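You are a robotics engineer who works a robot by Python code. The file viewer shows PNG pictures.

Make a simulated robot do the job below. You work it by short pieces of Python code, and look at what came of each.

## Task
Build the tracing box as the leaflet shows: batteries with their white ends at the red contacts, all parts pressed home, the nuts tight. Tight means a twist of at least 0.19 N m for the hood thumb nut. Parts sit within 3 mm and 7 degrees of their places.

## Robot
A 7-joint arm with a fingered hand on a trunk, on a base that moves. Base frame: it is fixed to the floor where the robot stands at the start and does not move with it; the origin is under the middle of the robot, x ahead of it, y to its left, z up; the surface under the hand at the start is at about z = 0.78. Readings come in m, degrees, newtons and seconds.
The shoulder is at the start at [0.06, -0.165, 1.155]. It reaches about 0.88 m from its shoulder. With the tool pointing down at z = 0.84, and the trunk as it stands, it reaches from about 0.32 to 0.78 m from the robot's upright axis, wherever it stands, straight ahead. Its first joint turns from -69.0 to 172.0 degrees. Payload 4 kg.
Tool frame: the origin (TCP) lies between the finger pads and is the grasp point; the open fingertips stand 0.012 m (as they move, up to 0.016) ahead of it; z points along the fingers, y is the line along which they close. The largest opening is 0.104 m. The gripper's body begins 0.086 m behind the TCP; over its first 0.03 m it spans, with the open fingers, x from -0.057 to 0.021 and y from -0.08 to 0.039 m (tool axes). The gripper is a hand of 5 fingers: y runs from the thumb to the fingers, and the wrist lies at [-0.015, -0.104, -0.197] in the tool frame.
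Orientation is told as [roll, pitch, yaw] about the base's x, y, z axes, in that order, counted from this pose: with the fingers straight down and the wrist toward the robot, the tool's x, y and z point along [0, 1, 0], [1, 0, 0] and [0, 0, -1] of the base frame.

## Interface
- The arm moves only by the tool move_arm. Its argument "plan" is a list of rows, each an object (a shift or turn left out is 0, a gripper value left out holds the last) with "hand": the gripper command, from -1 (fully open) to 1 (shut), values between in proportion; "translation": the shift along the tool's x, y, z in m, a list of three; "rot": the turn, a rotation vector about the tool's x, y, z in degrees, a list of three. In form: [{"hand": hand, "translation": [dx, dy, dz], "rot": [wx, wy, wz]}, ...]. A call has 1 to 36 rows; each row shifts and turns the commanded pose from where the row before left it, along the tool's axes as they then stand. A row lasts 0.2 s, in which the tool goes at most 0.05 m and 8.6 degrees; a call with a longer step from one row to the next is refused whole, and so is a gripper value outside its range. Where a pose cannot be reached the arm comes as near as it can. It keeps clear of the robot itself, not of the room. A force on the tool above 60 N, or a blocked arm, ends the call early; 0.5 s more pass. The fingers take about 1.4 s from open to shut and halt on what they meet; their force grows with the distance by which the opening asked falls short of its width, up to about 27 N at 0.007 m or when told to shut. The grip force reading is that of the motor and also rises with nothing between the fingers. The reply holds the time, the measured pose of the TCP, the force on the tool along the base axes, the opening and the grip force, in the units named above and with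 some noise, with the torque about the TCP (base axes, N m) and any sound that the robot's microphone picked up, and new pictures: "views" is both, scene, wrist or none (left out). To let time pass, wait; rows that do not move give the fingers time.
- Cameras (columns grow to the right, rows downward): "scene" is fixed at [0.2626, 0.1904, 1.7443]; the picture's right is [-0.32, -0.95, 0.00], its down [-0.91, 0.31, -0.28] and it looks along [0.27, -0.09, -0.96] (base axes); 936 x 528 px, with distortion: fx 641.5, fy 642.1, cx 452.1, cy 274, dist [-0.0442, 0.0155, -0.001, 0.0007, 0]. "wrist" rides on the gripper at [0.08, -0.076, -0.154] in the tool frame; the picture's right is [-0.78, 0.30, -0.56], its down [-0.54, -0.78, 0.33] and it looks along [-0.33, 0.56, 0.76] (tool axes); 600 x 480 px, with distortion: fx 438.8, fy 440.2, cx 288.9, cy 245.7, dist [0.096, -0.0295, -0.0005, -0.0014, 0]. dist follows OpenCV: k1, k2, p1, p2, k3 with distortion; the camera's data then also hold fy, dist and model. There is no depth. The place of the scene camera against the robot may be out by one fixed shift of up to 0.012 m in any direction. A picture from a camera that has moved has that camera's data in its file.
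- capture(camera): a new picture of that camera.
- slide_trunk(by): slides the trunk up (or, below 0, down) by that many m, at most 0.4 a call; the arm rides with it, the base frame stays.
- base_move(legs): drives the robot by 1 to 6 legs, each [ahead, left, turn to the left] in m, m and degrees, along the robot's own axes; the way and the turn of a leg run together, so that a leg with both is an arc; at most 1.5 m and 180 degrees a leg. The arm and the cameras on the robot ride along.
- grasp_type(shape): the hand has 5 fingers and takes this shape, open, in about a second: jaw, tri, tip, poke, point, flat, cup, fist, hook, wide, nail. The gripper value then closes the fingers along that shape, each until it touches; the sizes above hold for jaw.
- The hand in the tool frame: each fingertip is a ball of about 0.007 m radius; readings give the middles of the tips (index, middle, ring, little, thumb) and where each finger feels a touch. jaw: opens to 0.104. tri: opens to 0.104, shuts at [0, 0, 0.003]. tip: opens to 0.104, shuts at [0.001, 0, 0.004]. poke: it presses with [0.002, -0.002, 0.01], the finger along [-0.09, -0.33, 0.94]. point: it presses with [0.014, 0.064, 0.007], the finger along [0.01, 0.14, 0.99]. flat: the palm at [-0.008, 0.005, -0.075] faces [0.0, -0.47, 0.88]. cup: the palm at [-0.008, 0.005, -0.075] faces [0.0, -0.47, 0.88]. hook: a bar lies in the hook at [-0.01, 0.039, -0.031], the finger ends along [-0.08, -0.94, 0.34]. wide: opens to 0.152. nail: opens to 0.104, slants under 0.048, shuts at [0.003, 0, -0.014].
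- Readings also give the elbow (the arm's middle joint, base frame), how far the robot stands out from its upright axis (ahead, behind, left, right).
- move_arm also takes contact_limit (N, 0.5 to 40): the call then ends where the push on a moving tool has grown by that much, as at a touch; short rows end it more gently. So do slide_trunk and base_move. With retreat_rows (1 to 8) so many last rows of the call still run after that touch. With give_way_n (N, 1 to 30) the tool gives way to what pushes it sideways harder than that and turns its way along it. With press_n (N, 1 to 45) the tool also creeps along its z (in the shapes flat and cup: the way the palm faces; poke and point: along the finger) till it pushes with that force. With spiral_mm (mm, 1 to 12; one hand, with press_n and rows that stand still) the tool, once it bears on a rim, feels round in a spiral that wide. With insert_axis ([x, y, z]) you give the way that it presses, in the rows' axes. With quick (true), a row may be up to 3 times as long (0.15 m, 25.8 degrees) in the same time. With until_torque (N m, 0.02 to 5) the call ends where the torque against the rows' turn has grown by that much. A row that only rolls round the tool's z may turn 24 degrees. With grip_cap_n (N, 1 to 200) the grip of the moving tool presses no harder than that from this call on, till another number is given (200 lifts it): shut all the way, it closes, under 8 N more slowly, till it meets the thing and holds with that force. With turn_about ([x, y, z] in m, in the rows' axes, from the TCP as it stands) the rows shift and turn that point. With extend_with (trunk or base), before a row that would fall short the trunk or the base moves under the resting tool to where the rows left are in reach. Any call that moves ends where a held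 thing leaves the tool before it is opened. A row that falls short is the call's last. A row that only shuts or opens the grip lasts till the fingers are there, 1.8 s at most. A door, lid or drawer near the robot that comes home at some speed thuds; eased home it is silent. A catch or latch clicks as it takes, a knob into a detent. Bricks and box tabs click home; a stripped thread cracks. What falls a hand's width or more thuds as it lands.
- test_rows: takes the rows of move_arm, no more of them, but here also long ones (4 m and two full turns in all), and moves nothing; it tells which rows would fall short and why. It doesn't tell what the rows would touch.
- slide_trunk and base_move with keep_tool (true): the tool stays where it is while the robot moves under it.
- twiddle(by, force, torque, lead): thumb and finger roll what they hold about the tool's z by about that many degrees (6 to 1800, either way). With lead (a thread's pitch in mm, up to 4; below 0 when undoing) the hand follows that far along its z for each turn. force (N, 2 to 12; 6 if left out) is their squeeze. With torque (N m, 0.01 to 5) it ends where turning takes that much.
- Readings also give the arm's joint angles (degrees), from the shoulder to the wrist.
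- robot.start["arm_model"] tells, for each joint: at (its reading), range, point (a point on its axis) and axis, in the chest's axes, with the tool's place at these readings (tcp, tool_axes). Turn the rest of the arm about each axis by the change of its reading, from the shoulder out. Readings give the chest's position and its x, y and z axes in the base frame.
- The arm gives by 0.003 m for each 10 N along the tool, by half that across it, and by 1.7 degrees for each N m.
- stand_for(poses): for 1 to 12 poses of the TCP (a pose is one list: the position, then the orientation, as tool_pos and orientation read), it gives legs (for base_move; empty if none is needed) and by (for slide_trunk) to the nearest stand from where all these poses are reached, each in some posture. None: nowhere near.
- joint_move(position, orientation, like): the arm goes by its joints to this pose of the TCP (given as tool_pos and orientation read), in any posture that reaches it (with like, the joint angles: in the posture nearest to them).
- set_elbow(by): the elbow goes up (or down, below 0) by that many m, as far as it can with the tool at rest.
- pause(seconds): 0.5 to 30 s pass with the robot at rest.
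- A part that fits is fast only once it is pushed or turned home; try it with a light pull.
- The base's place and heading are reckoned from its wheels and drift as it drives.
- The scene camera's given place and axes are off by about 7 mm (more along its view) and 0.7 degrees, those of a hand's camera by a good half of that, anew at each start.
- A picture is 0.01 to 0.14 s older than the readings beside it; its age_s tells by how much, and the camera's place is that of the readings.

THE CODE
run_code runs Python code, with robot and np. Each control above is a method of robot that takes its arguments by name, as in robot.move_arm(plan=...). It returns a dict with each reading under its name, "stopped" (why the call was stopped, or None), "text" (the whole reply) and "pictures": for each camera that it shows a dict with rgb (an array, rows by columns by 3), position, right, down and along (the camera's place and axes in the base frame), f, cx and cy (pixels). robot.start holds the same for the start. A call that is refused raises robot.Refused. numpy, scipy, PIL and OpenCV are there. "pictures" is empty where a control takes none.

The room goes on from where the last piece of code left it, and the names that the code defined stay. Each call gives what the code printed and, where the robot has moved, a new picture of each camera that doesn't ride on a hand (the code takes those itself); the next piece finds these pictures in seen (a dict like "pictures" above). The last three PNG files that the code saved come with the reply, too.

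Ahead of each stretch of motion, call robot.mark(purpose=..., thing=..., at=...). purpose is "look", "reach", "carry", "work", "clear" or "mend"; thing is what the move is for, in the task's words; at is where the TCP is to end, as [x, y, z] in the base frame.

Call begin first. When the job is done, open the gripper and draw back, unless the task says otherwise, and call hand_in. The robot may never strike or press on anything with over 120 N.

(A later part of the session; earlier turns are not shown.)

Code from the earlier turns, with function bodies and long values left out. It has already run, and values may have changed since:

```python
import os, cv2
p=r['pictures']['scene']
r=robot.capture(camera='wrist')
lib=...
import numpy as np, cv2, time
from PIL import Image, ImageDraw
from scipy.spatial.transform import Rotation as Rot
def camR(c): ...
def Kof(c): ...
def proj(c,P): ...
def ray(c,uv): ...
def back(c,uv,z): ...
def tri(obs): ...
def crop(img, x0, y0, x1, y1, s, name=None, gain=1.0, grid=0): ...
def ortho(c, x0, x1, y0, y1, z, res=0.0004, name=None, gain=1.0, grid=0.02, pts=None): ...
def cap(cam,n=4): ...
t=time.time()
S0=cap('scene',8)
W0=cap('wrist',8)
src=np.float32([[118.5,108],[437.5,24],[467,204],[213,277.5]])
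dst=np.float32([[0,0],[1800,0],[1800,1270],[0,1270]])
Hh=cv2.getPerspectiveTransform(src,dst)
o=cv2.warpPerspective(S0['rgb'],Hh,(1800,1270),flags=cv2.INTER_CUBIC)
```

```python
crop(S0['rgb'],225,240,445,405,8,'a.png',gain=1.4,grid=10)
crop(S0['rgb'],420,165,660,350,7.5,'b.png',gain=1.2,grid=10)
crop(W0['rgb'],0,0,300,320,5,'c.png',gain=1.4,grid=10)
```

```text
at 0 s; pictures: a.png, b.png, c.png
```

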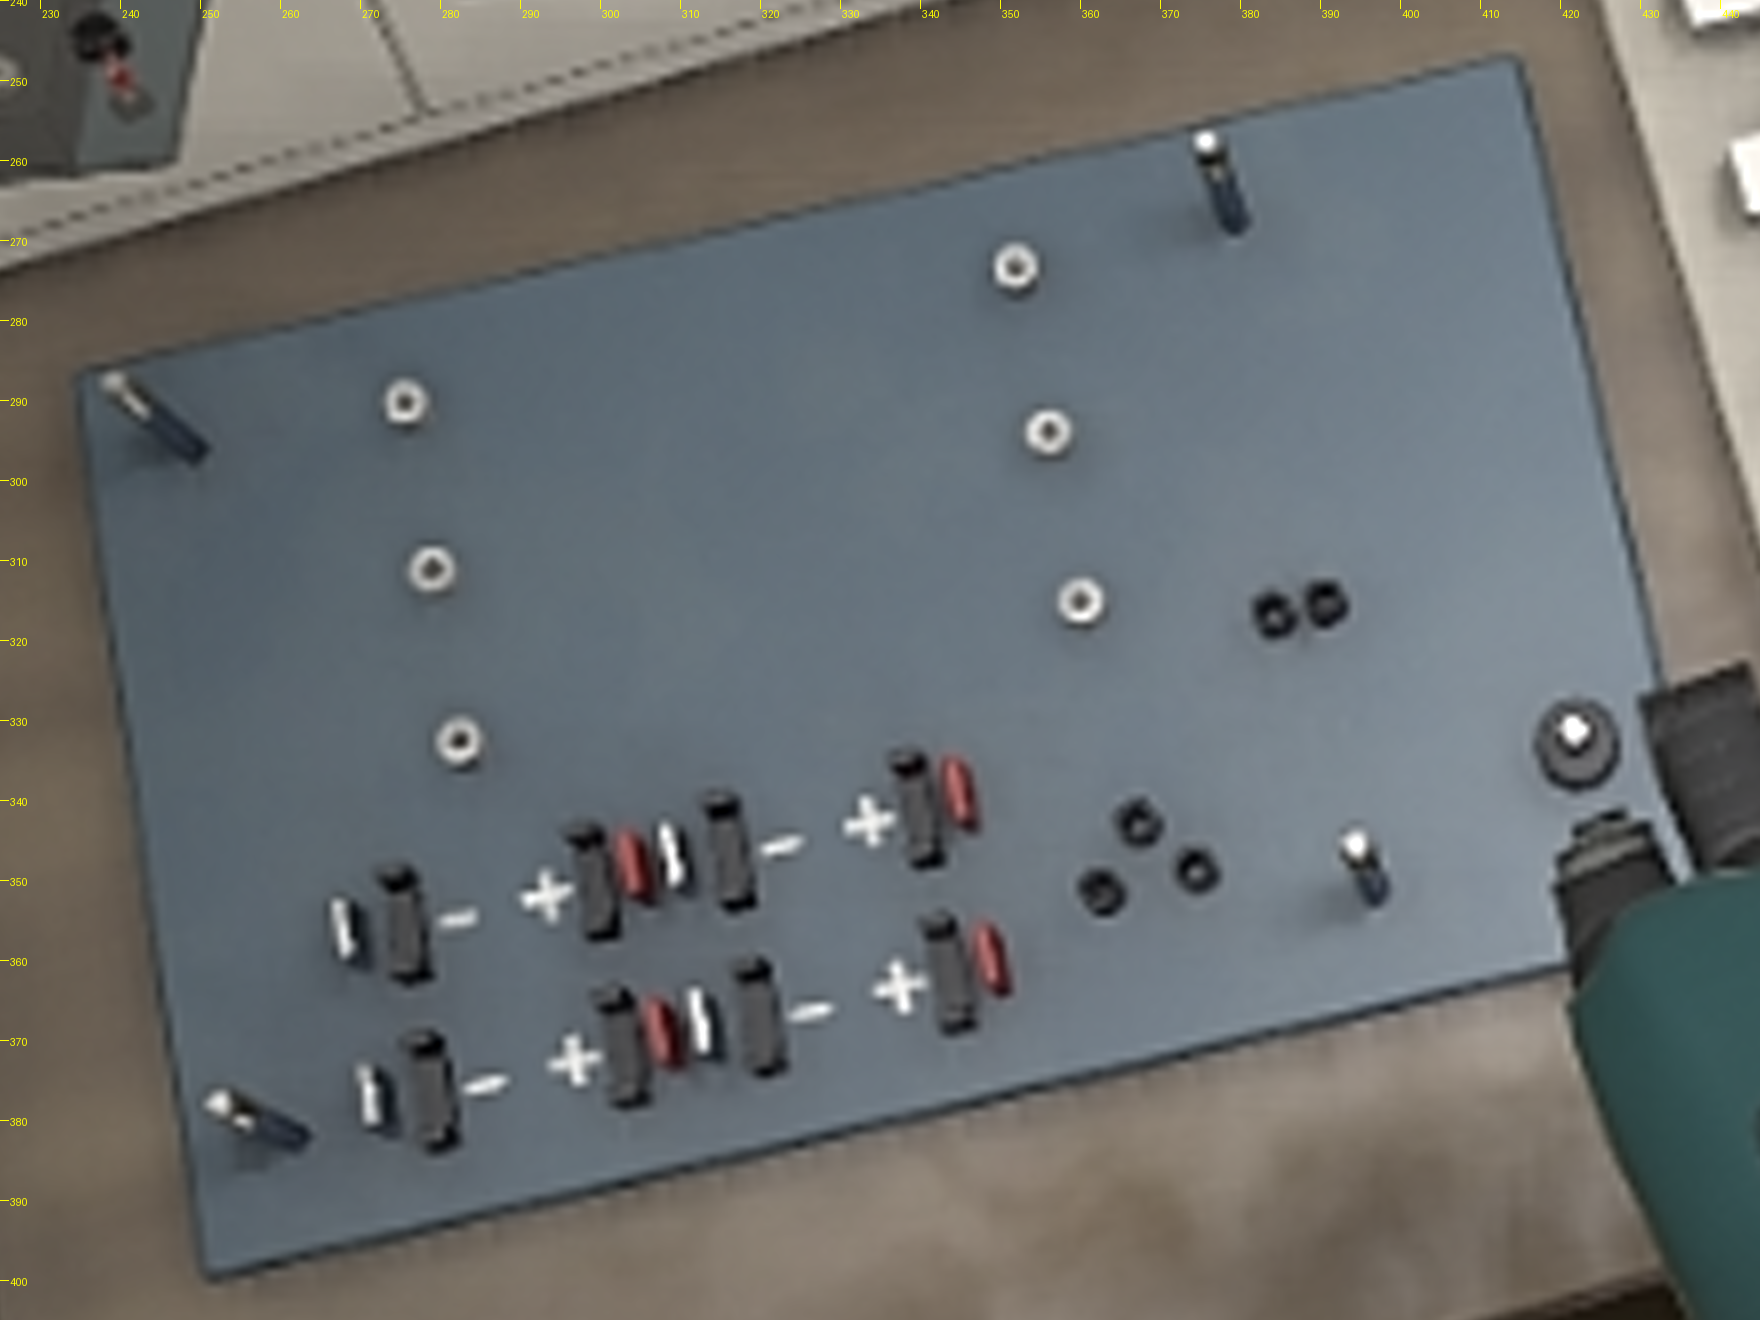

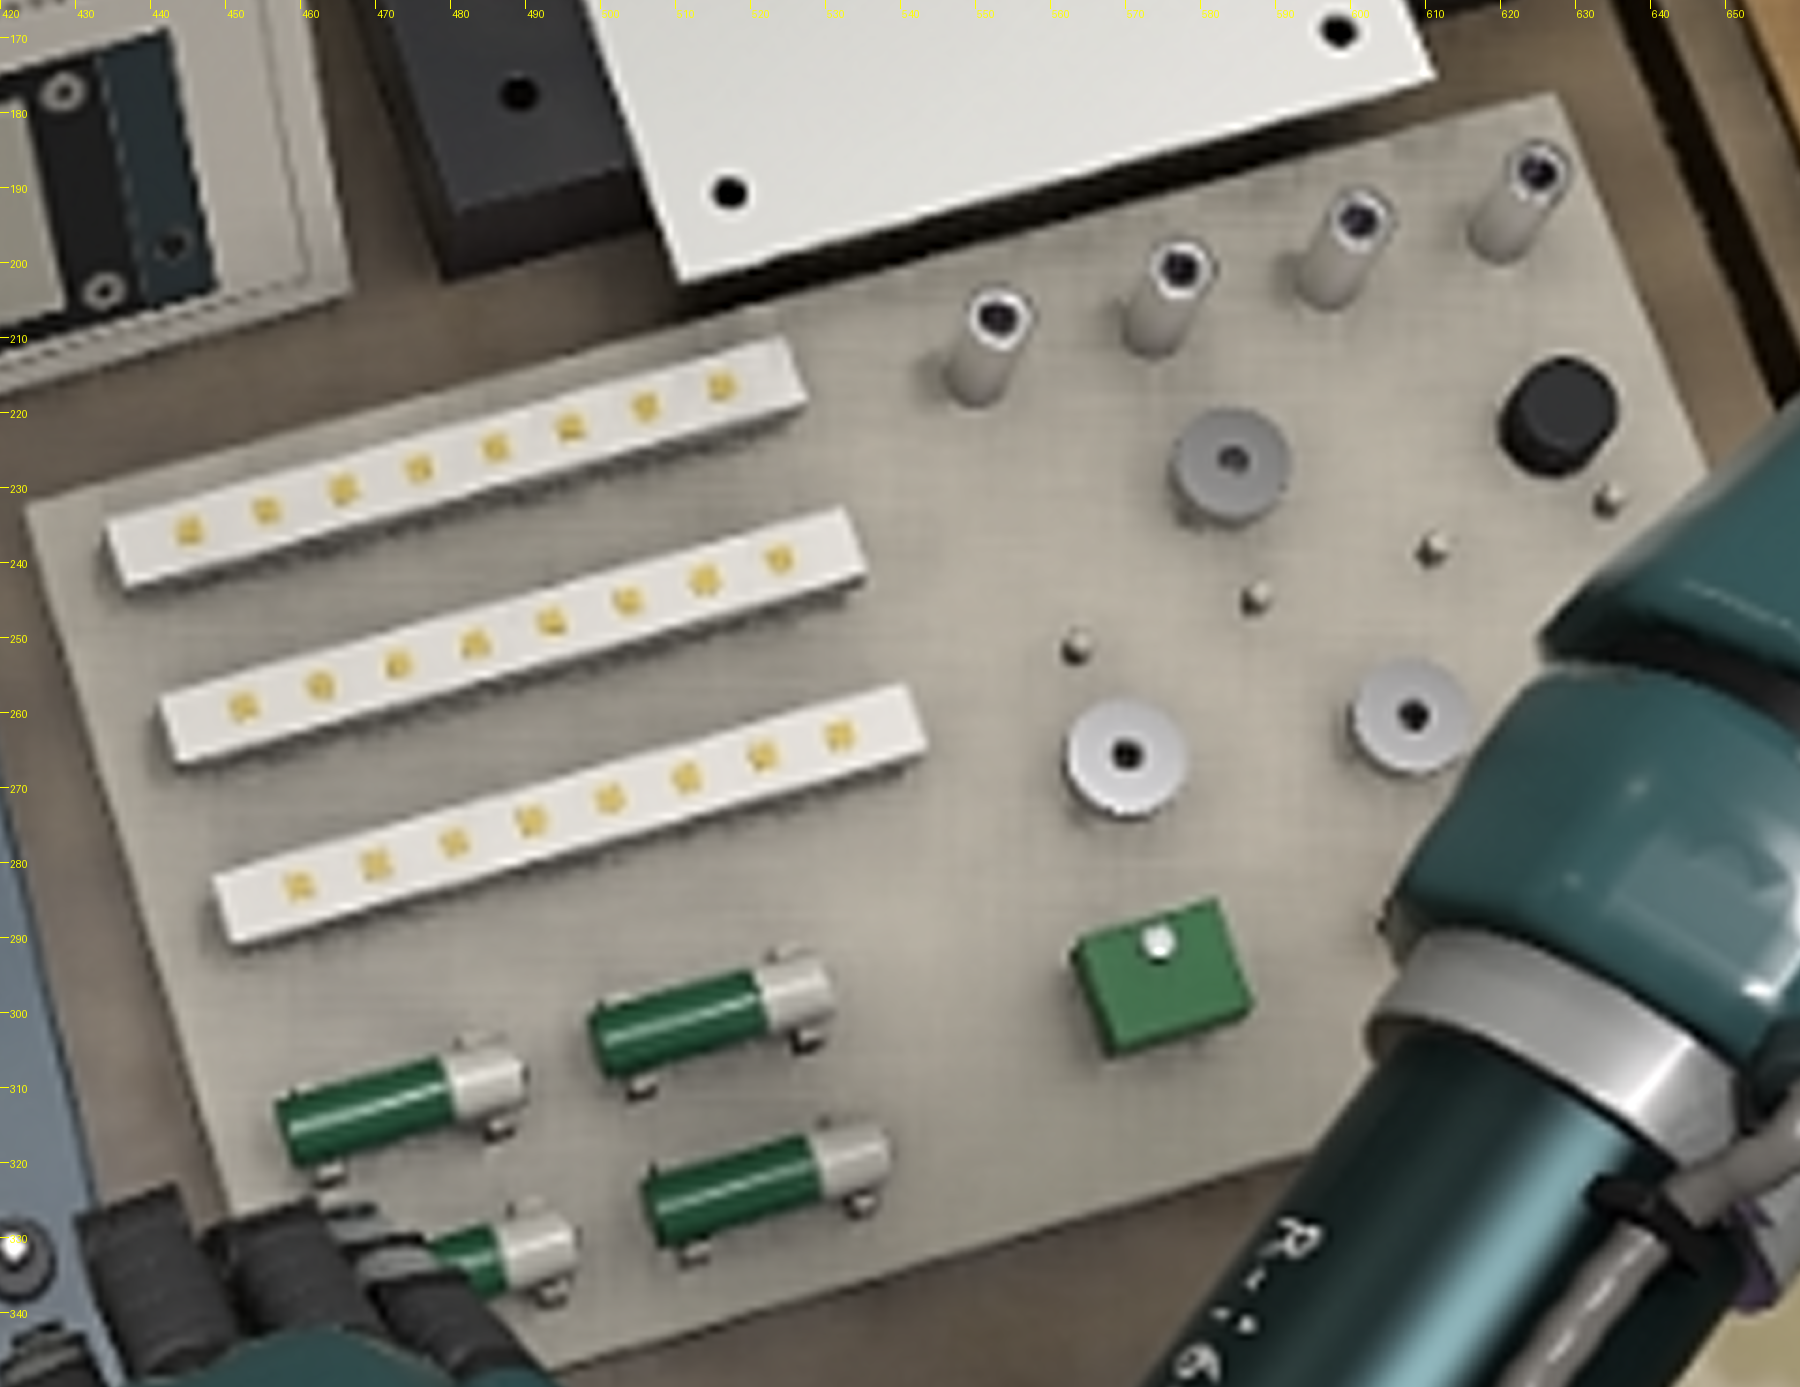

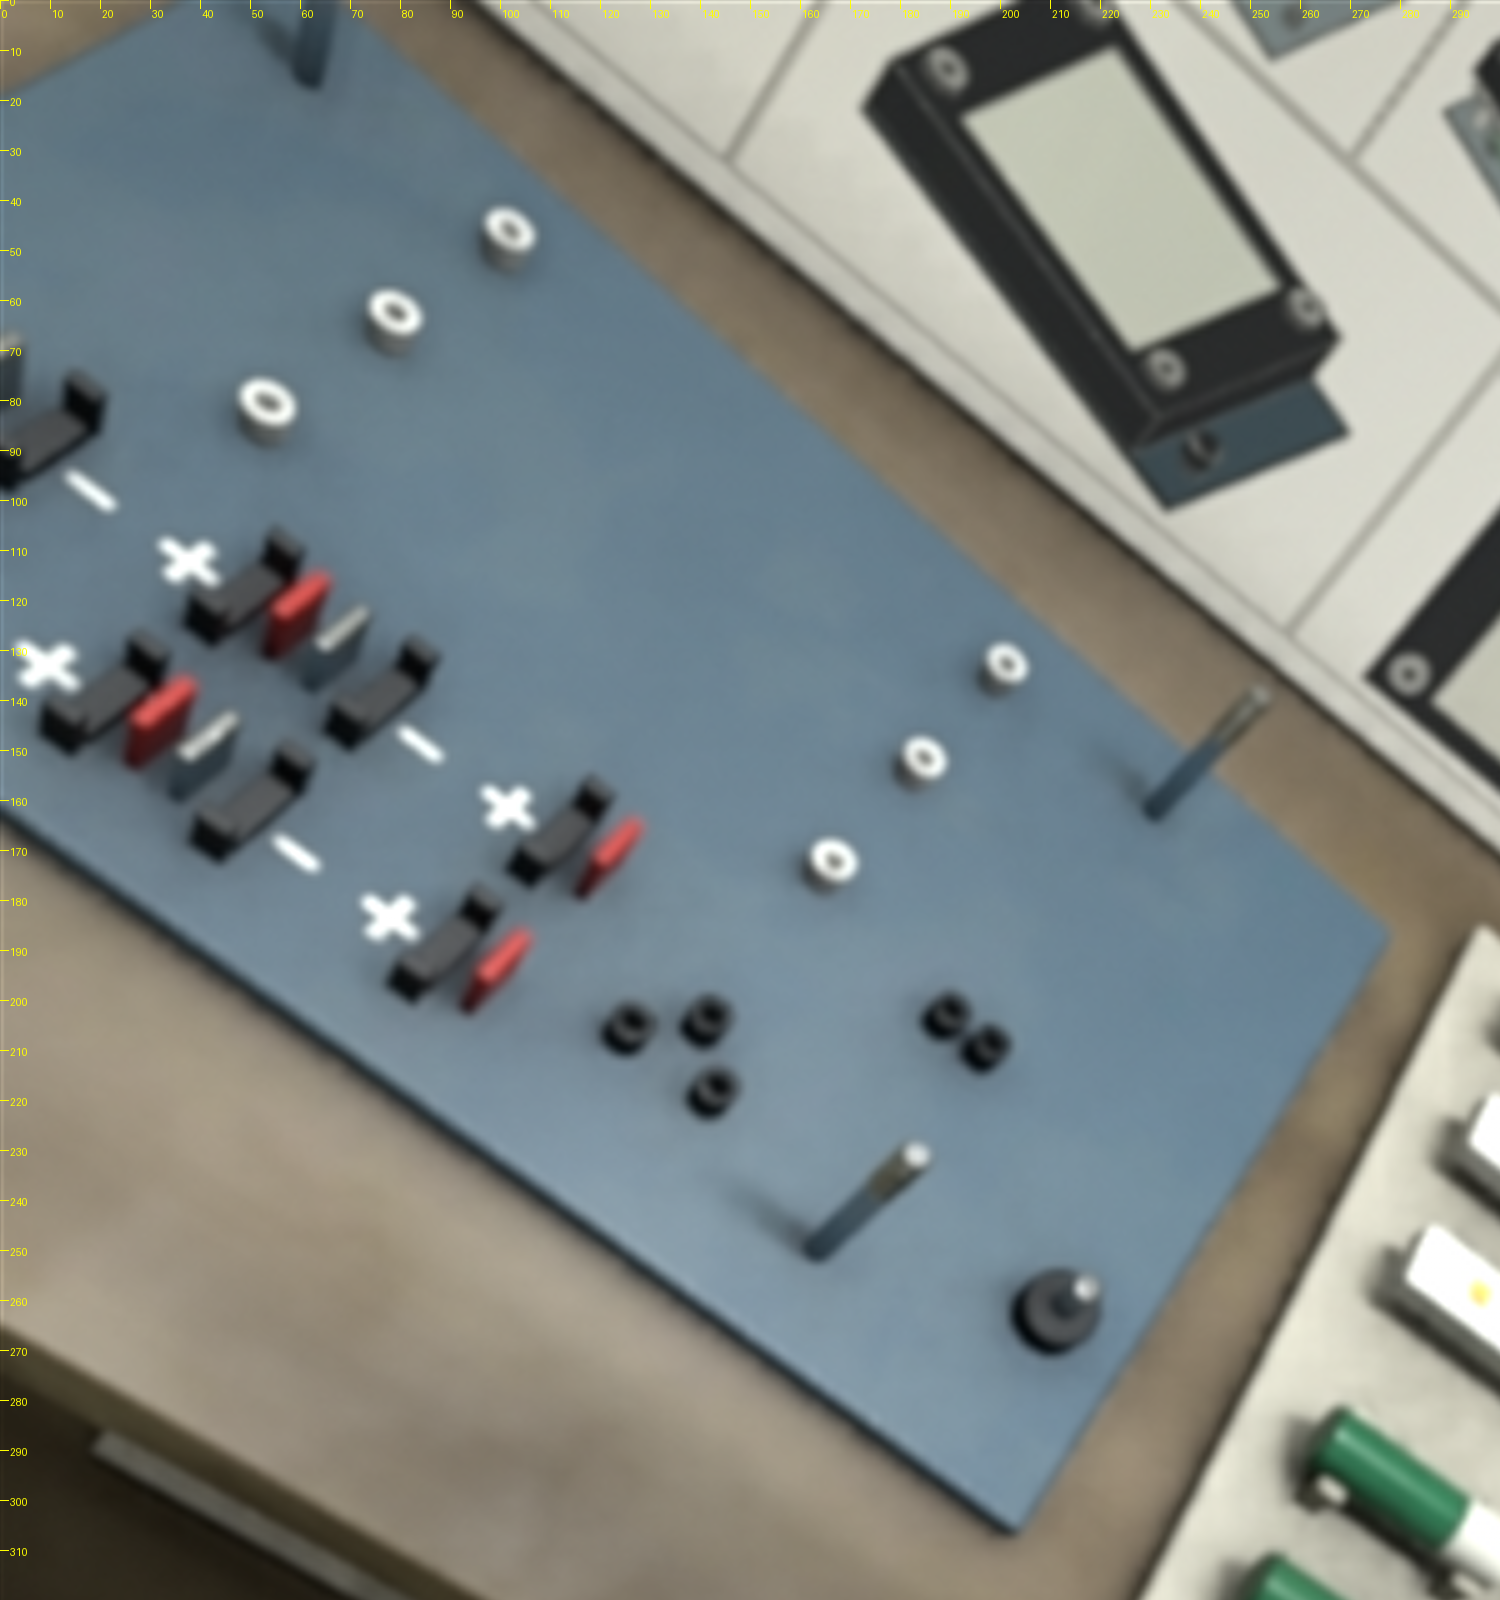

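```python
def U(x0,y0,s,U_,V_): return (x0+U_/s,y0+V_/s)
sc={'L1':(405,401),'L2':(432,568),'L3':(460,740),'R1':(1016,266),'R2':(1048,431),'R3':(1081,600),
    'tFR':(1206,141),'tNR':(1356,843),'pot':(1574,728),'pF2':(869,821),'pN2':(900,986),'pF1':(547,896),'pN1':(574,1060),
    'mF1':(457,919),'mF2':(781,845),'mN2':(810,1012),'cFR':(1518,56)}
wr={'L1':(510,230),'L2':(395,312),'L3':(267,401),'R1':(1006,664),'R2':(924,758),'R3':(834,861),
    'tFR':(1260,693),'tNR':(916,1155),'pot':(1086,1288),'pF2':(508,807),'pN2':(389,917),'pF1':(189,562),'pN1':(47,665),
    'mF1':(91,491),'mF2':(420,745),'mN2':(297,854),'cFR':(1392,935)}
obsS={k:U(225,240,8,*v) for k,v in sc.items()}; obsW={k:U(0,0,5,*v) for k,v in wr.items()}
for k in sc:
    P,e=tri([(S0,obsS[k]),(W0,obsW[k])]); print(k,P.round(4),e)
print('floor wall',back(S0,[(320,442),(335,527)],0.0).round(3))
print('floor front of cabinet',back(S0,[(322,445),(430,410),(700,300),(830,243)],0.0).round(3))
print('table',back(S0,[(234,455),(697,321),(203,280),(594,50)],0.78).round(3))
for poses in ([[0.60,0.41,0.84,0,0,0]],[[0.60,0.41,0.84,0,0,30]],[[0.60,0.41,0.84,0,0,0],[0.42,-0.2,0.80,0,0,0],[0.75,-0.12,0.84,0,0,0],[0.46,0.42,0.8,0,0,0],[0.42,0.0,0.80,0,0,0]]):
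    print(robot.stand_for(poses=poses))
crop(S0['rgb'],430,30,680,220,7,'a.png',gain=1.5,grid=10)
crop(S0['rgb'],180,300,780,528,3,'b.png',gain=2.0,grid=20)
```

```text
L1 [0.5845 0.3479 0.8189] [array([ 8.1, -3.3]), array([-14.2, -10.6])]
L2 [0.5516 0.3509 0.8205] [array([ 8. , -3.6]), array([-15.5, -10.5])]
L3 [0.5184 0.3537 0.8229] [array([ 8., -4.]), array([-17.3, -10.4])]
R1 [0.5658 0.2349 0.8298] [array([ 6.2, -0.5]), array([-6.8, -7.9])]
R2 [0.5322 0.2381 0.8342] [array([ 6.2, -0.4]), array([-7.1, -8.1])]
R3 [0.4982 0.2413 0.8399] [array([ 6.1, -0.4]), array([-7.4, -8.2])]
tFR [0.5643 0.1953 0.8675] [array([5.5, 0.1]), array([-5.2, -7.3])]
tNR [0.4299 0.2095 0.8897] [array([4.2, 0.6]), array([-4.6, -6.9])]
pot [0.4433 0.1698 0.8592] [array([2.8, 0.8]), array([-2.2, -4.6])]
pF2 [0.4745 0.2875 0.8339] [array([ 7.1, -1.7]), array([-11.9,  -9.4])]
pN2 [0.4428 0.2898 0.8411] [array([ 7.1, -1.8]), array([-13. ,  -9.5])]
pF1 [0.486  0.3464 0.8207] [array([ 8., -4.]), array([-18.3, -10.1])]
pN1 [0.4558 0.3491 0.8224] [array([ 8. , -4.5]), array([-20.6,  -9.7])]
mF1 [0.4892 0.3636 0.816 ] [array([ 8.1, -4.7]), array([-20.2, -10.2])]
mF2 [0.477  0.3036 0.8301] [array([ 7.4, -2.3]), array([-13.6,  -9.7])]
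mN2 [0.445  0.3056 0.8375] [array([ 7.6, -2.6]), array([-15.5, -10. ])]
cFR [0.5765 0.1366 0.8224] [array([4.3, 0.8]), array([-3.1, -5.5])]
floor wall [[0.426 0.504 0.   ]
 [0.209 0.526 0.   ]]
floor front of cabinet [[ 0.417  0.501  0.   ]
 [ 0.412  0.202  0.   ]
 [ 0.454 -0.613  0.   ]
 [ 0.485 -1.049  0.   ]]
table [[ 0.375  0.489  0.78 ]
 [ 0.339 -0.235  0.78 ]
 [ 0.65   0.473  0.78 ]
 [ 0.841 -0.27   0.78 ]]
{'stopped': None, 'text': 'legs: [[0.075, 0.225, 0.0]]\nby: 0.0', 'legs': [[0.075, 0.225, 0.0]], 'by': 0.0, 'pictures': {}}
{'stopped': None, 'text': 'legs: [[0.075, 0.15, 0.0]]\nby: -0.1', 'legs': [[0.075, 0.15, 0.0]], 'by': -0.1, 'pictures': {}}
{'stopped': None, 'text': 'legs: [[0.075, 0.225, 0.0]]\nby: 0.0', 'legs': [[0.075, 0.225, 0.0]], 'by': 0.0, 'pictures': {}}
at 0 s; pictures: scene, a.png, b.png
```

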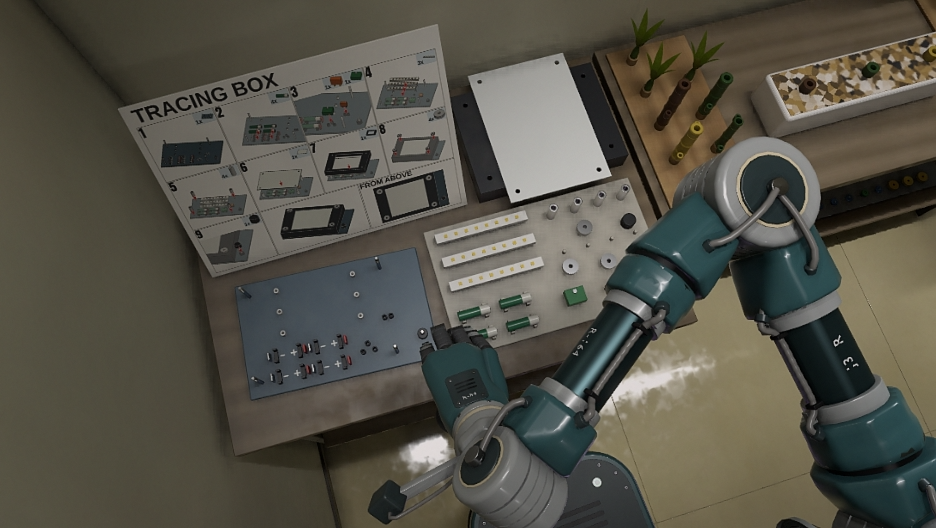

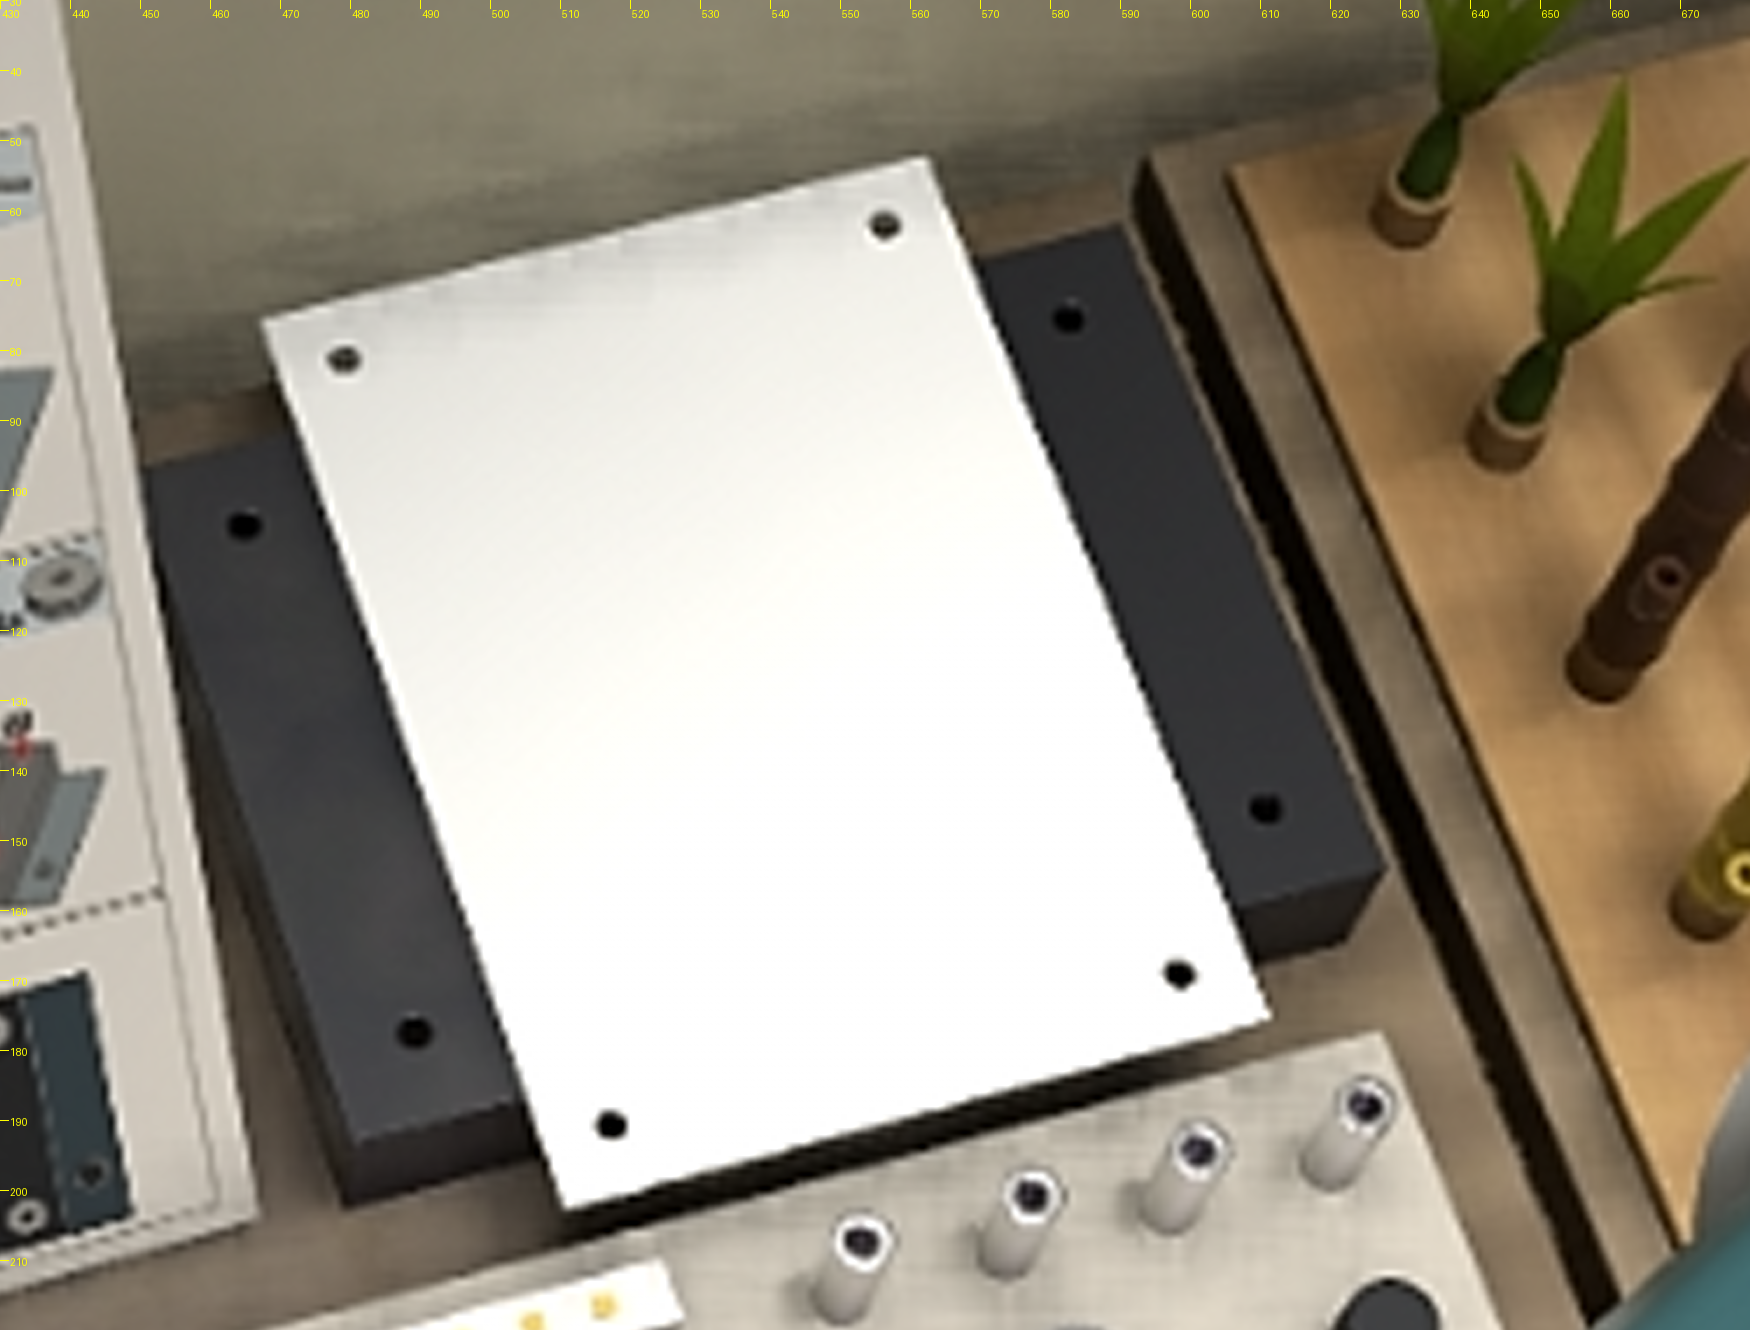

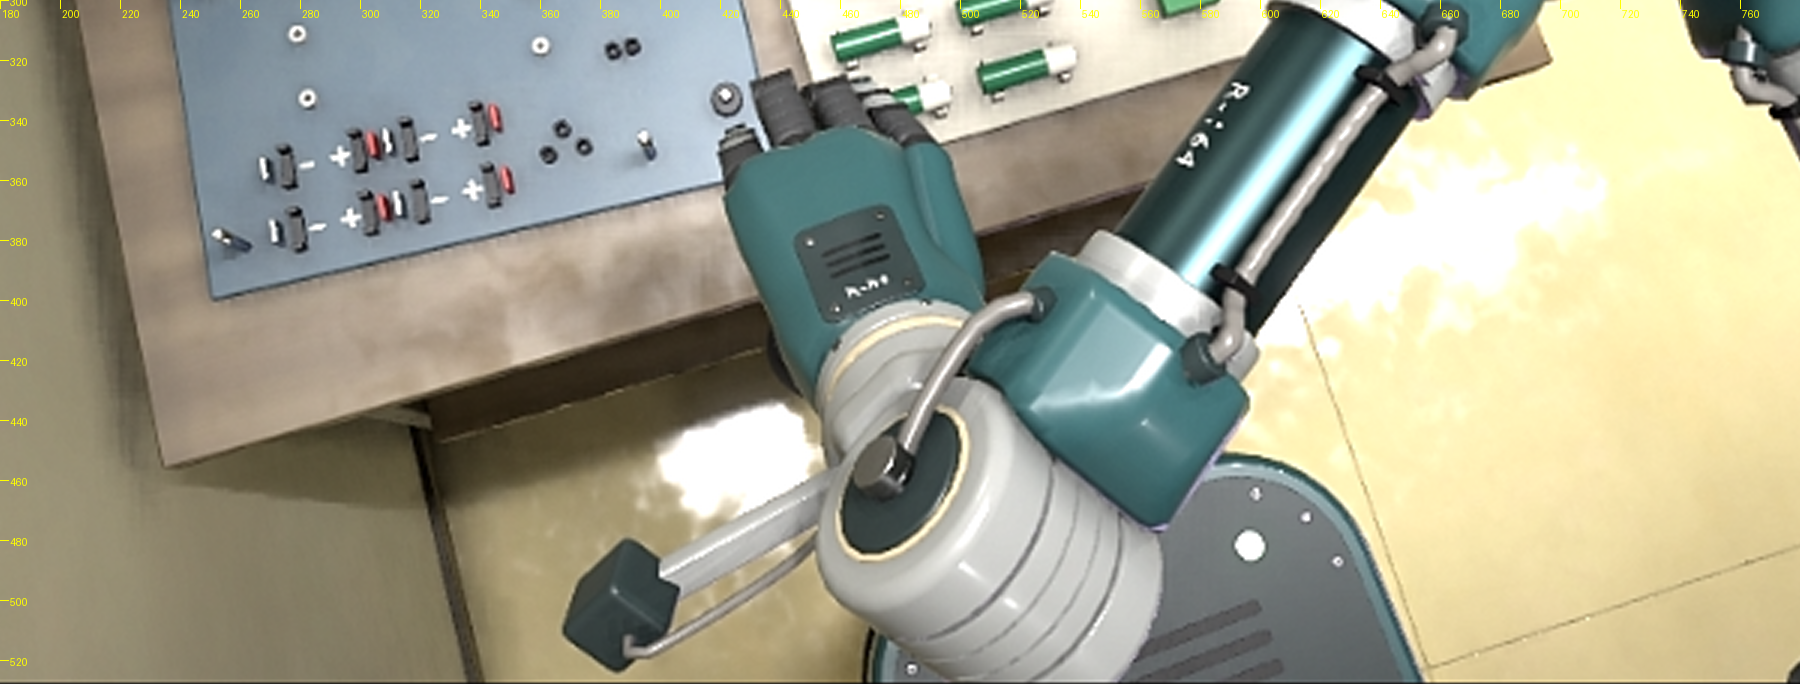

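```python
lib2=r'''
from scipy.optimize import least_squares
R0=np.array([[0,1,0],[1,0,0],[0,0,-1.]]).T
def Rof(o): return Rot.from_euler('xyz',o,degrees=True).as_matrix()@R0
def oof(R): return Rot.from_matrix(R@R0.T).as_euler('xyz',degrees=True)
AM=robot.start['arm_model']
_at=np.array(AM['at']);_pt=np.array(AM['point']);_ax=np.array(AM['axis']);_ax/=np.linalg.norm(_ax,axis=1,keepdims=True)
_rg=np.array(AM['range']);_tcp=np.array(AM['tcp']);_ta=np.array(AM['tool_axes']).T
def fk(q):
    R=np.eye(3);t=np.zeros(3);pts=[]
    for i in range(7):
        pts.append(R@_pt[i]+t)
        Ri=Rot.from_rotvec(_ax[i]*np.radians(q[i]-_at[i])).as_matrix()
        t=R@(_pt[i]-Ri@_pt[i])+t; R=R@Ri
    return R@_tcp+t,R@_ta,np.array(pts)
def ik(p,R,chest,q0,w=1e-4,head=0):
    Rc=Rot.from_euler('z',head,degrees=True).as_matrix()
    p=Rc.T@(np.asarray(p)-chest); R=Rc.T@R
    mid=_rg.mean(1);hw=(_rg[:,1]-_rg[:,0])/2
    def f(q):
        a,b,_=fk(q)
        return np.r_[(a-p)*10,Rot.from_matrix(b@R.T).as_rotvec(),w*30*((q-mid)/hw)**3]
    s=least_squares(f,np.clip(q0,_rg[:,0]+.1,_rg[:,1]-.1),bounds=(_rg[:,0],_rg[:,1]),x_scale=50,max_nfev=60)
    e=f(s.x); return s.x,np.linalg.norm(e[:3])/10,np.degrees(np.linalg.norm(e[3:6]))
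'''
open('lib2.py','w').write(lib2); exec(lib2)
q0=np.array(robot.start['joint angles'])
print(fk(q0))
print(proj(S0,W0['position']))
poses={'batL':([0.46,0.37,0.795],[0,0,-5]),'batR':([0.425,0.02,0.795],[0,0,-2]),'studFL':([0.60,0.40,0.83],[0,0,30]),'studFL60':([0.60,0.40,0.83],[0,0,60]),'studNL':([0.46,0.41,0.83],[0,0,30]),
 'strip':([0.585,0.305,0.80],[0,0,-5]),'orange':([0.43,-0.16,0.795],[0,0,-2]),'spacer':([0.57,-0.2,0.81],[0,0,0]),'hood':([0.72,-0.22,0.82],[0,0,0]),'hoodL':([0.72,-0.02,0.82],[0,0,0])}
for ch in ([0.0,0.0,1.155],[0.05,0.15,1.155],[0.05,0.2,1.155],[0.075,0.2,1.155],[0.075,0.2,1.08],[0.075,0.2,1.25]):
    print('chest',ch)
    for k,(p,o) in poses.items():
        q,e,a=ik(p,Rof(o),np.array(ch),q0)
        print('  ',k,q.round(0),round(e*1000,1),round(a,1),'elbow',(fk(q)[2][3]+ch).round(2))
```

```text
(array([ 0.34110682,  0.16474683, -0.14466763]), array([[ 1.44075530e-04,  9.99999435e-01,  3.60988350e-03],
       [ 9.99999425e-01, -1.47350429e-04,  1.28153625e-03],
       [ 1.28409751e-03,  3.60945796e-03, -9.99998523e-01]]), array([[ 5.73000000e-02, -9.45000000e-02,  1.00000000e-04],
       [ 5.72999902e-02, -1.64500000e-01,  1.00000002e-04],
       [ 1.57209037e-01, -1.60553370e-01,  2.01655570e-02],
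       [ 3.89439273e-01, -1.31477894e-01,  6.77943735e-02],
       [ 3.51514747e-01, -3.43467590e-02,  6.53586275e-02],
       [ 2.35954345e-01,  1.49550997e-01,  5.21969801e-02],
       [ 2.69163515e-01,  1.49565007e-01,  8.40393461e-03]]))
[390.53505209 476.09087241]
chest [0.0, 0.0, 1.155]
   batL [ 60. -23. -90.  64.  23. -78.  95.] 10.5 12.6 elbow [ 0.32 -0.01  1.  ]
   batR [ 66.  28. -98. 122.  25. -91. 100.] 0.0 0.0 elbow [ 0.34 -0.31  1.03]
   studFL [ 70. -23. -90.  41.  41. -37.  52.] 20.2 16.2 elbow [ 0.34 -0.01  1.05]
   studFL60 [ 71. -23. -90.  36.  69. -29.   4.] 19.2 14.8 elbow [ 0.35 -0.01  1.06]
   studNL [ 66. -23. -90.  63.  33. -60.  65.] 8.2 9.0 elbow [ 0.34 -0.01  1.03]
   strip [ 69. -23. -90.  45.  33. -69.  83.] 4.7 5.4 elbow [ 0.34 -0.01  1.04]
   orange [ 61.  63. -93. 130.  23. -70.  84.] 0.0 0.0 elbow [ 0.21 -0.46  1.07]
   spacer [ 63.  56. -81. 104.  40. -58.  60.] 0.0 0.0 elbow [ 0.24 -0.44  1.07]
   hood [ 72.  38. -82.  65.  58. -49.  36.] 0.0 0.0 elbow [ 0.32 -0.36  1.07]
   hoodL [ 68.  16. -75.  61.  40. -62.  50.] 0.0 0.0 elbow [ 0.37 -0.24  1.04]
chest [0.05, 0.15, 1.155]
   batL [  69.   -8. -101.   94.   34.  -97.  110.] 0.0 0.0 elbow [0.42 0.05 1.03]
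   batR [ 58.  60. -96. 139.  16. -79.  91.] 0.0 0.0 elbow [ 0.26 -0.3   1.06]
   studFL [ 69.  -4. -85.  73.  40. -65.  53.] 0.0 0.0 elbow [0.42 0.03 1.04]
   studFL60 [ 69.  -1. -82.  69.  61. -53.  10.] 0.0 0.0 elbow [0.43 0.01 1.04]
   studNL [ 69.  -4. -94.  97.  33. -79.  75.] 0.0 0.0 elbow [0.42 0.03 1.03]
   strip [ 69.   3. -92.  86.  32. -85.  92.] 0.0 0.0 elbow [ 0.42 -0.01  1.03]
   orange [ 21.  92. -59. 130.  24. -42.  74.] 0.0 0.0 elbow [ 0.12 -0.35  1.15]
   spacer [ 56.  77. -77. 104.  52. -42.  43.] 0.0 0.0 elbow [ 0.19 -0.34  1.11]
   hood [ 70.  55. -83.  68.  72. -42.  18.] 0.0 0.0 elbow [ 0.31 -0.28  1.09]
   hoodL [ 70.  41. -82.  81.  48. -56.  51.] 0.0 0.0 elbow [ 0.36 -0.22  1.07]
chest [0.05, 0.2, 1.155]
   batL [  72.   -0. -103.  103.   35.  -96.  112.] 0.0 0.0 elbow [0.43 0.06 1.04]
   batR [ 42.  71. -78. 139.  17. -71.  82.] 0.0 0.0 elbow [ 0.2  -0.28  1.06]
   studFL [ 68.   5. -84.  82.  39. -66.  52.] 0.0 0.0 elbow [0.42 0.03 1.03]
   studFL60 [ 66.   7. -79.  77.  60. -56.   9.] 0.0 0.0 elbow [0.42 0.01 1.02]
   studNL [ 68.   5. -93. 106.  32. -80.  74.] 0.0 0.0 elbow [0.42 0.03 1.03]
   strip [ 69.  12. -92.  93.  32. -85.  91.] 0.0 0.0 elbow [ 0.42 -0.01  1.03]
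   orange [ 34.  97. -73. 125.  29. -32.  69.] 0.0 0.0 elbow [ 0.1  -0.3   1.18]
   spacer [ 53.  80. -73.  98.  62. -38.  31.] 0.0 0.0 elbow [ 0.17 -0.3   1.11]
   hood [  81.   56. -101.   60.   91.  -34.    6.] 0.0 0.0 elbow [ 0.31 -0.23  1.12]
   hoodL [ 66.  46. -77.  80.  50. -54.  43.] 0.0 0.0 elbow [ 0.34 -0.19  1.06]
chest [0.075, 0.2, 1.155]
   batL [  72.   -2. -105.  106.   36.  -98.  117.] 0.0 0.0 elbow [0.45 0.06 1.05]
   batR [ 50.  73. -91. 143.  13. -71.  87.] 0.0 0.0 elbow [ 0.22 -0.28  1.08]
   studFL [ 68.   6. -85.  88.  38. -69.  56.] 0.0 0.0 elbow [0.45 0.02 1.03]
   studFL60 [ 69.   9. -84.  83.  59. -54.  16.] 0.0 0.0 elbow [0.45 0.   1.03]
   studNL [ 71.   4. -97. 109.  33. -81.  80.] 0.0 0.0 elbow [0.45 0.03 1.04]
   strip [ 69.  12. -95.  98.  32. -87.  95.] 0.0 0.0 elbow [ 0.45 -0.02  1.04]
   orange [ 34. 100. -76. 128.  22. -30.  75.] 0.0 0.0 elbow [ 0.11 -0.3   1.19]
   spacer [ 48.  84. -70. 103.  60. -36.  34.] 0.0 0.0 elbow [ 0.18 -0.3   1.12]
   hood [ 66.  61. -78.  68.  77. -41.  10.] 0.0 0.0 elbow [ 0.3  -0.25  1.09]
   hoodL [ 66.  49. -78.  87.  49. -55.  47.] 0.0 0.0 elbow [ 0.35 -0.21  1.06]
chest [0.075, 0.2, 1.08]
   batL [  91.   -4. -106.  111.   54.  -95.  124.] 0.0 0.0 elbow [0.47 0.08 1.08]
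   batR [ 123.   67. -147.  144.   44.  -59.   90.] 8.7 8.9 elbow [ 0.26 -0.27  1.14]
   studFL [ 79.   6. -87.  91.  48. -71.  59.] 0.0 0.0 elbow [0.47 0.02 1.02]
   studFL60 [ 76.  10. -81.  87.  65. -60.  18.] 0.0 0.0 elbow [ 0.46 -0.    1.  ]
   studNL [ 87.   2. -97. 113.  48. -80.  86.] 0.0 0.0 elbow [0.47 0.04 1.06]
   strip [  86.   12. -100.  103.   47.  -86.  101.] 0.0 0.0 elbow [ 0.47 -0.02  1.05]
   orange [ 101.  111. -118.  134.   53.  -49.   37.] 0.0 0.0 elbow [ 0.03 -0.29  1.05]
   spacer [ 52.  88. -64. 107.  68. -45.  28.] 0.0 0.0 elbow [ 0.16 -0.3   1.07]
   hood [ 78.  64. -83.  72.  79. -48.  11.] 0.0 0.0 elbow [ 0.3  -0.26  1.05]
   hoodL [ 78.  52. -84.  91.  57. -59.  47.] 0.0 0.0 elbow [ 0.35 -0.22  1.04]
chest [0.075, 0.2, 1.25]
   batL [  60.   -1. -109.   96.   23.  -92.  114.] 0.0 0.0 elbow [0.42 0.06 1.07]
   batR [  45.   66. -100.  129.   -1.  -64.   97.] 0.0 0.0 elbow [ 0.24 -0.27  1.14]
   studFL [ 57.   4. -86.  79.  28. -60.  54.] 0.0 0.0 elbow [0.42 0.03 1.07]
   studFL60 [ 59.   7. -86.  74.  54. -46.  11.] 0.0 0.0 elbow [0.43 0.02 1.08]
   studNL [  61.    4. -103.  100.   22.  -73.   81.] 0.0 0.0 elbow [0.43 0.03 1.08]
   strip [ 54.  11. -91.  88.  18. -80.  91.] 0.0 0.0 elbow [ 0.41 -0.01  1.05]
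   orange [  5.  88. -58. 116.   1. -29.  90.] 0.0 0.0 elbow [ 0.15 -0.3   1.22]
   spacer [ 42.  76. -76.  93.  48. -26.  42.] 0.0 0.0 elbow [ 0.2  -0.29  1.18]
   hood [ 59.  54. -80.  56.  80. -31.   4.] 0.0 0.0 elbow [ 0.32 -0.23  1.14]
   hoodL [ 59.  44. -81.  77.  42. -44.  50.] 0.0 0.0 elbow [ 0.35 -0.19  1.12]
at 0 s; pictures: none, as the robot has not moved
```

```python
def Rxyz(y,z):
    z=np.array(z,float);z/=np.linalg.norm(z);y=np.array(y,float);y-=z*(y@z);y/=np.linalg.norm(y);return np.c_[np.cross(y,z),y,z]
rng=np.random.default_rng(0)
ch=np.array([0.05,0.16,1.155])
def sols(p,R,ch,n=12):
    out=[]
    for i in range(n):
        s=rng.uniform(_rg[:,0],_rg[:,1]) if i else q0
        q,e,a=ik(p,R,ch,s)
        if e<1e-3 and a<0.5 and not any(np.abs(q-o).max()<25 for o in out): out.append(q)
    return out
for nm,p,R in [('pick up',[0.6,-0.11,0.82],Rxyz([0,0,-1],[1,0,-0.2])),('place up',[0.52,0.2,0.83],Rxyz([0,0,-1],[0,1,-0.2])),
               ('pick down',[0.6,-0.11,0.82],Rxyz([0,0,1],[1,0,-0.6])),('place down',[0.52,0.2,0.83],Rxyz([0,0,1],[0,1,-0.6]))]:
    print(nm)
    for q in sols(p,R,ch): print('  ',q.round(0),(fk(q)[2][3]+ch).round(2))
```

```text
pick up
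   [  5.  -2.  18. 116.   9. -80. 163.] [ 0.16 -0.    0.82]
   [   1.   19.    4.  116. -163.   75.    5.] [ 0.13 -0.12  0.83]
   [  29.   65.  -54.  116. -155.   54.   60.] [ 0.19 -0.31  1.02]
place up
   [ 53.  44. -74. 104.  90. -52. 136.] [ 0.31 -0.23  1.  ]
   [ 25.  28. -34. 104.  70. -81. 131.] [ 0.25 -0.15  0.89]
   [ 101.   32. -140.  104.  -22.   16.  -85.] [ 0.4  -0.18  1.2 ]
   [  94.   38. -129.  104.  131.  -21.  117.] [ 0.39 -0.2   1.16]
   [  32.   35.  -45.  104. -103.   72.  -47.] [ 0.27 -0.19  0.92]
pick down
   [  58.   64. -113.  104.  -63.  -72.  140.] [ 0.24 -0.3   1.06]
   [-11.   7.  15. 104. 102. -13. -91.] [ 0.07 -0.05  0.82]
   [ 25.  65. -72. 104. -71. -58. 134.] [ 0.18 -0.3   1.01]
   [-13.  20.   4. 104.  37.   4. -16.] [ 0.06 -0.12  0.84]
   [  1. -16.  38. 104. -99.  40.  90.] [0.13 0.08 0.83]
   [-11.  38. -12. 104. -92. -22. 126.] [ 0.07 -0.21  0.89]
place down
   [ 43.  39. -73.  80. -10.  54.  61.] [ 0.3  -0.21  0.96]
   [  69.   38. -115.   80.   29.   58.   35.] [ 0.37 -0.2   1.05]
   [ 17.  16. -17.  80. 115. -76. -89.] [ 0.22 -0.09  0.85]
   [  70.   38. -116.   80. -150.  -58. -145.] [ 0.37 -0.2   1.05]
at 0 s; pictures: none, as the robot has not moved
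```

```python
VIEWS={'S0':S0,'W0':W0}
LOG=[]
def show(r):
    global last
    last=r; LOG.append({k:v for k,v in r.items() if k!='pictures'})
    print(r['text'])
    return r
robot.mark(purpose='reach',thing='batteries (stand from which plate and parts are in reach)',at=[0.396,0.324,1.009])
r=show(robot.base_move(legs=[[0.05,0.16,0.0]]))
S1=cap('scene',6); W1=cap('wrist',6); VIEWS.update(S1=S1,W1=W1)
print({k:v for k,v in S1.items() if k!='rgb'});print({k:v for k,v in W1.items() if k!='rgb'})
crop(W1['rgb'],0,0,600,480,3,'a.png',gain=1.2,grid=20)
crop(S1['rgb'],0,0,936,528,2,'b.png',gain=1.2,grid=20)
```

```text
time_s: 1.9
tool_pos: [0.395, 0.3251, 1.0087]
orientation: [0.1, 0.0, 0.3]
wrist_force: [0.4, 1.1, 0.4]
torque: [-0.02, -0.01, -0.01]
opening: 0.1036
gripper_force: 0.1
shape: jaw
fingertips: [[0.0065, 0.0579, 0.0027], [-0.0113, 0.0595, 0.0039], [-0.0277, 0.0594, -0.0003], [-0.043, 0.0572, -0.0193], [0.0001, -0.0592, 0.0018]]
joint angles: [101.2, -2.2, -87.0, 120.0, 68.9, -105.7, 118.5]
elbow: [0.4406, 0.0312, 1.2216]
trunk travel left (down, up): [-0.65, 0.26]
robot x, y, heading: [0.049, 0.1644, 0.1]
stands out: [0.469, 0.24, 0.24, 0.24]
chest position: [0.0519, 0.16, 1.1546]
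chest axes: [[1.0, 0.0038, -0.0024], [-0.0038, 1.0, 0.0001], [0.0024, -0.0001, 1.0]]
{'position': array([0.2626, 0.1904, 1.7443]), 'right': array([-0.3222, -0.9467,  0.    ]), 'down': array([-0.9077,  0.309 , -0.284 ]), 'along': array([ 0.2688, -0.0915, -0.9588]), 'f': 641.5, 'cx': 452.1, 'cy': 274.0, 'fy': 642.1, 'dist': array([-0.0442,  0.0155, -0.001 ,  0.0007,  0.    ]), 'model': 'radial', 'age_s': 0.11}
{'position': array([0.3191, 0.4059, 1.1637]), 'right': array([ 0.3024, -0.7749,  0.555 ]), 'down': array([-0.7748, -0.539 , -0.3304]), 'along': array([ 0.5552, -0.33  , -0.7635]), 'f': 438.8, 'cx': 288.9, 'cy': 245.7, 'fy': 440.2, 'dist': array([ 0.096 , -0.0295, -0.0005, -0.0014,  0.    ]), 'model': 'radial', 'age_s': 0.117}
at 2 s; pictures: scene, a.png, b.png
```

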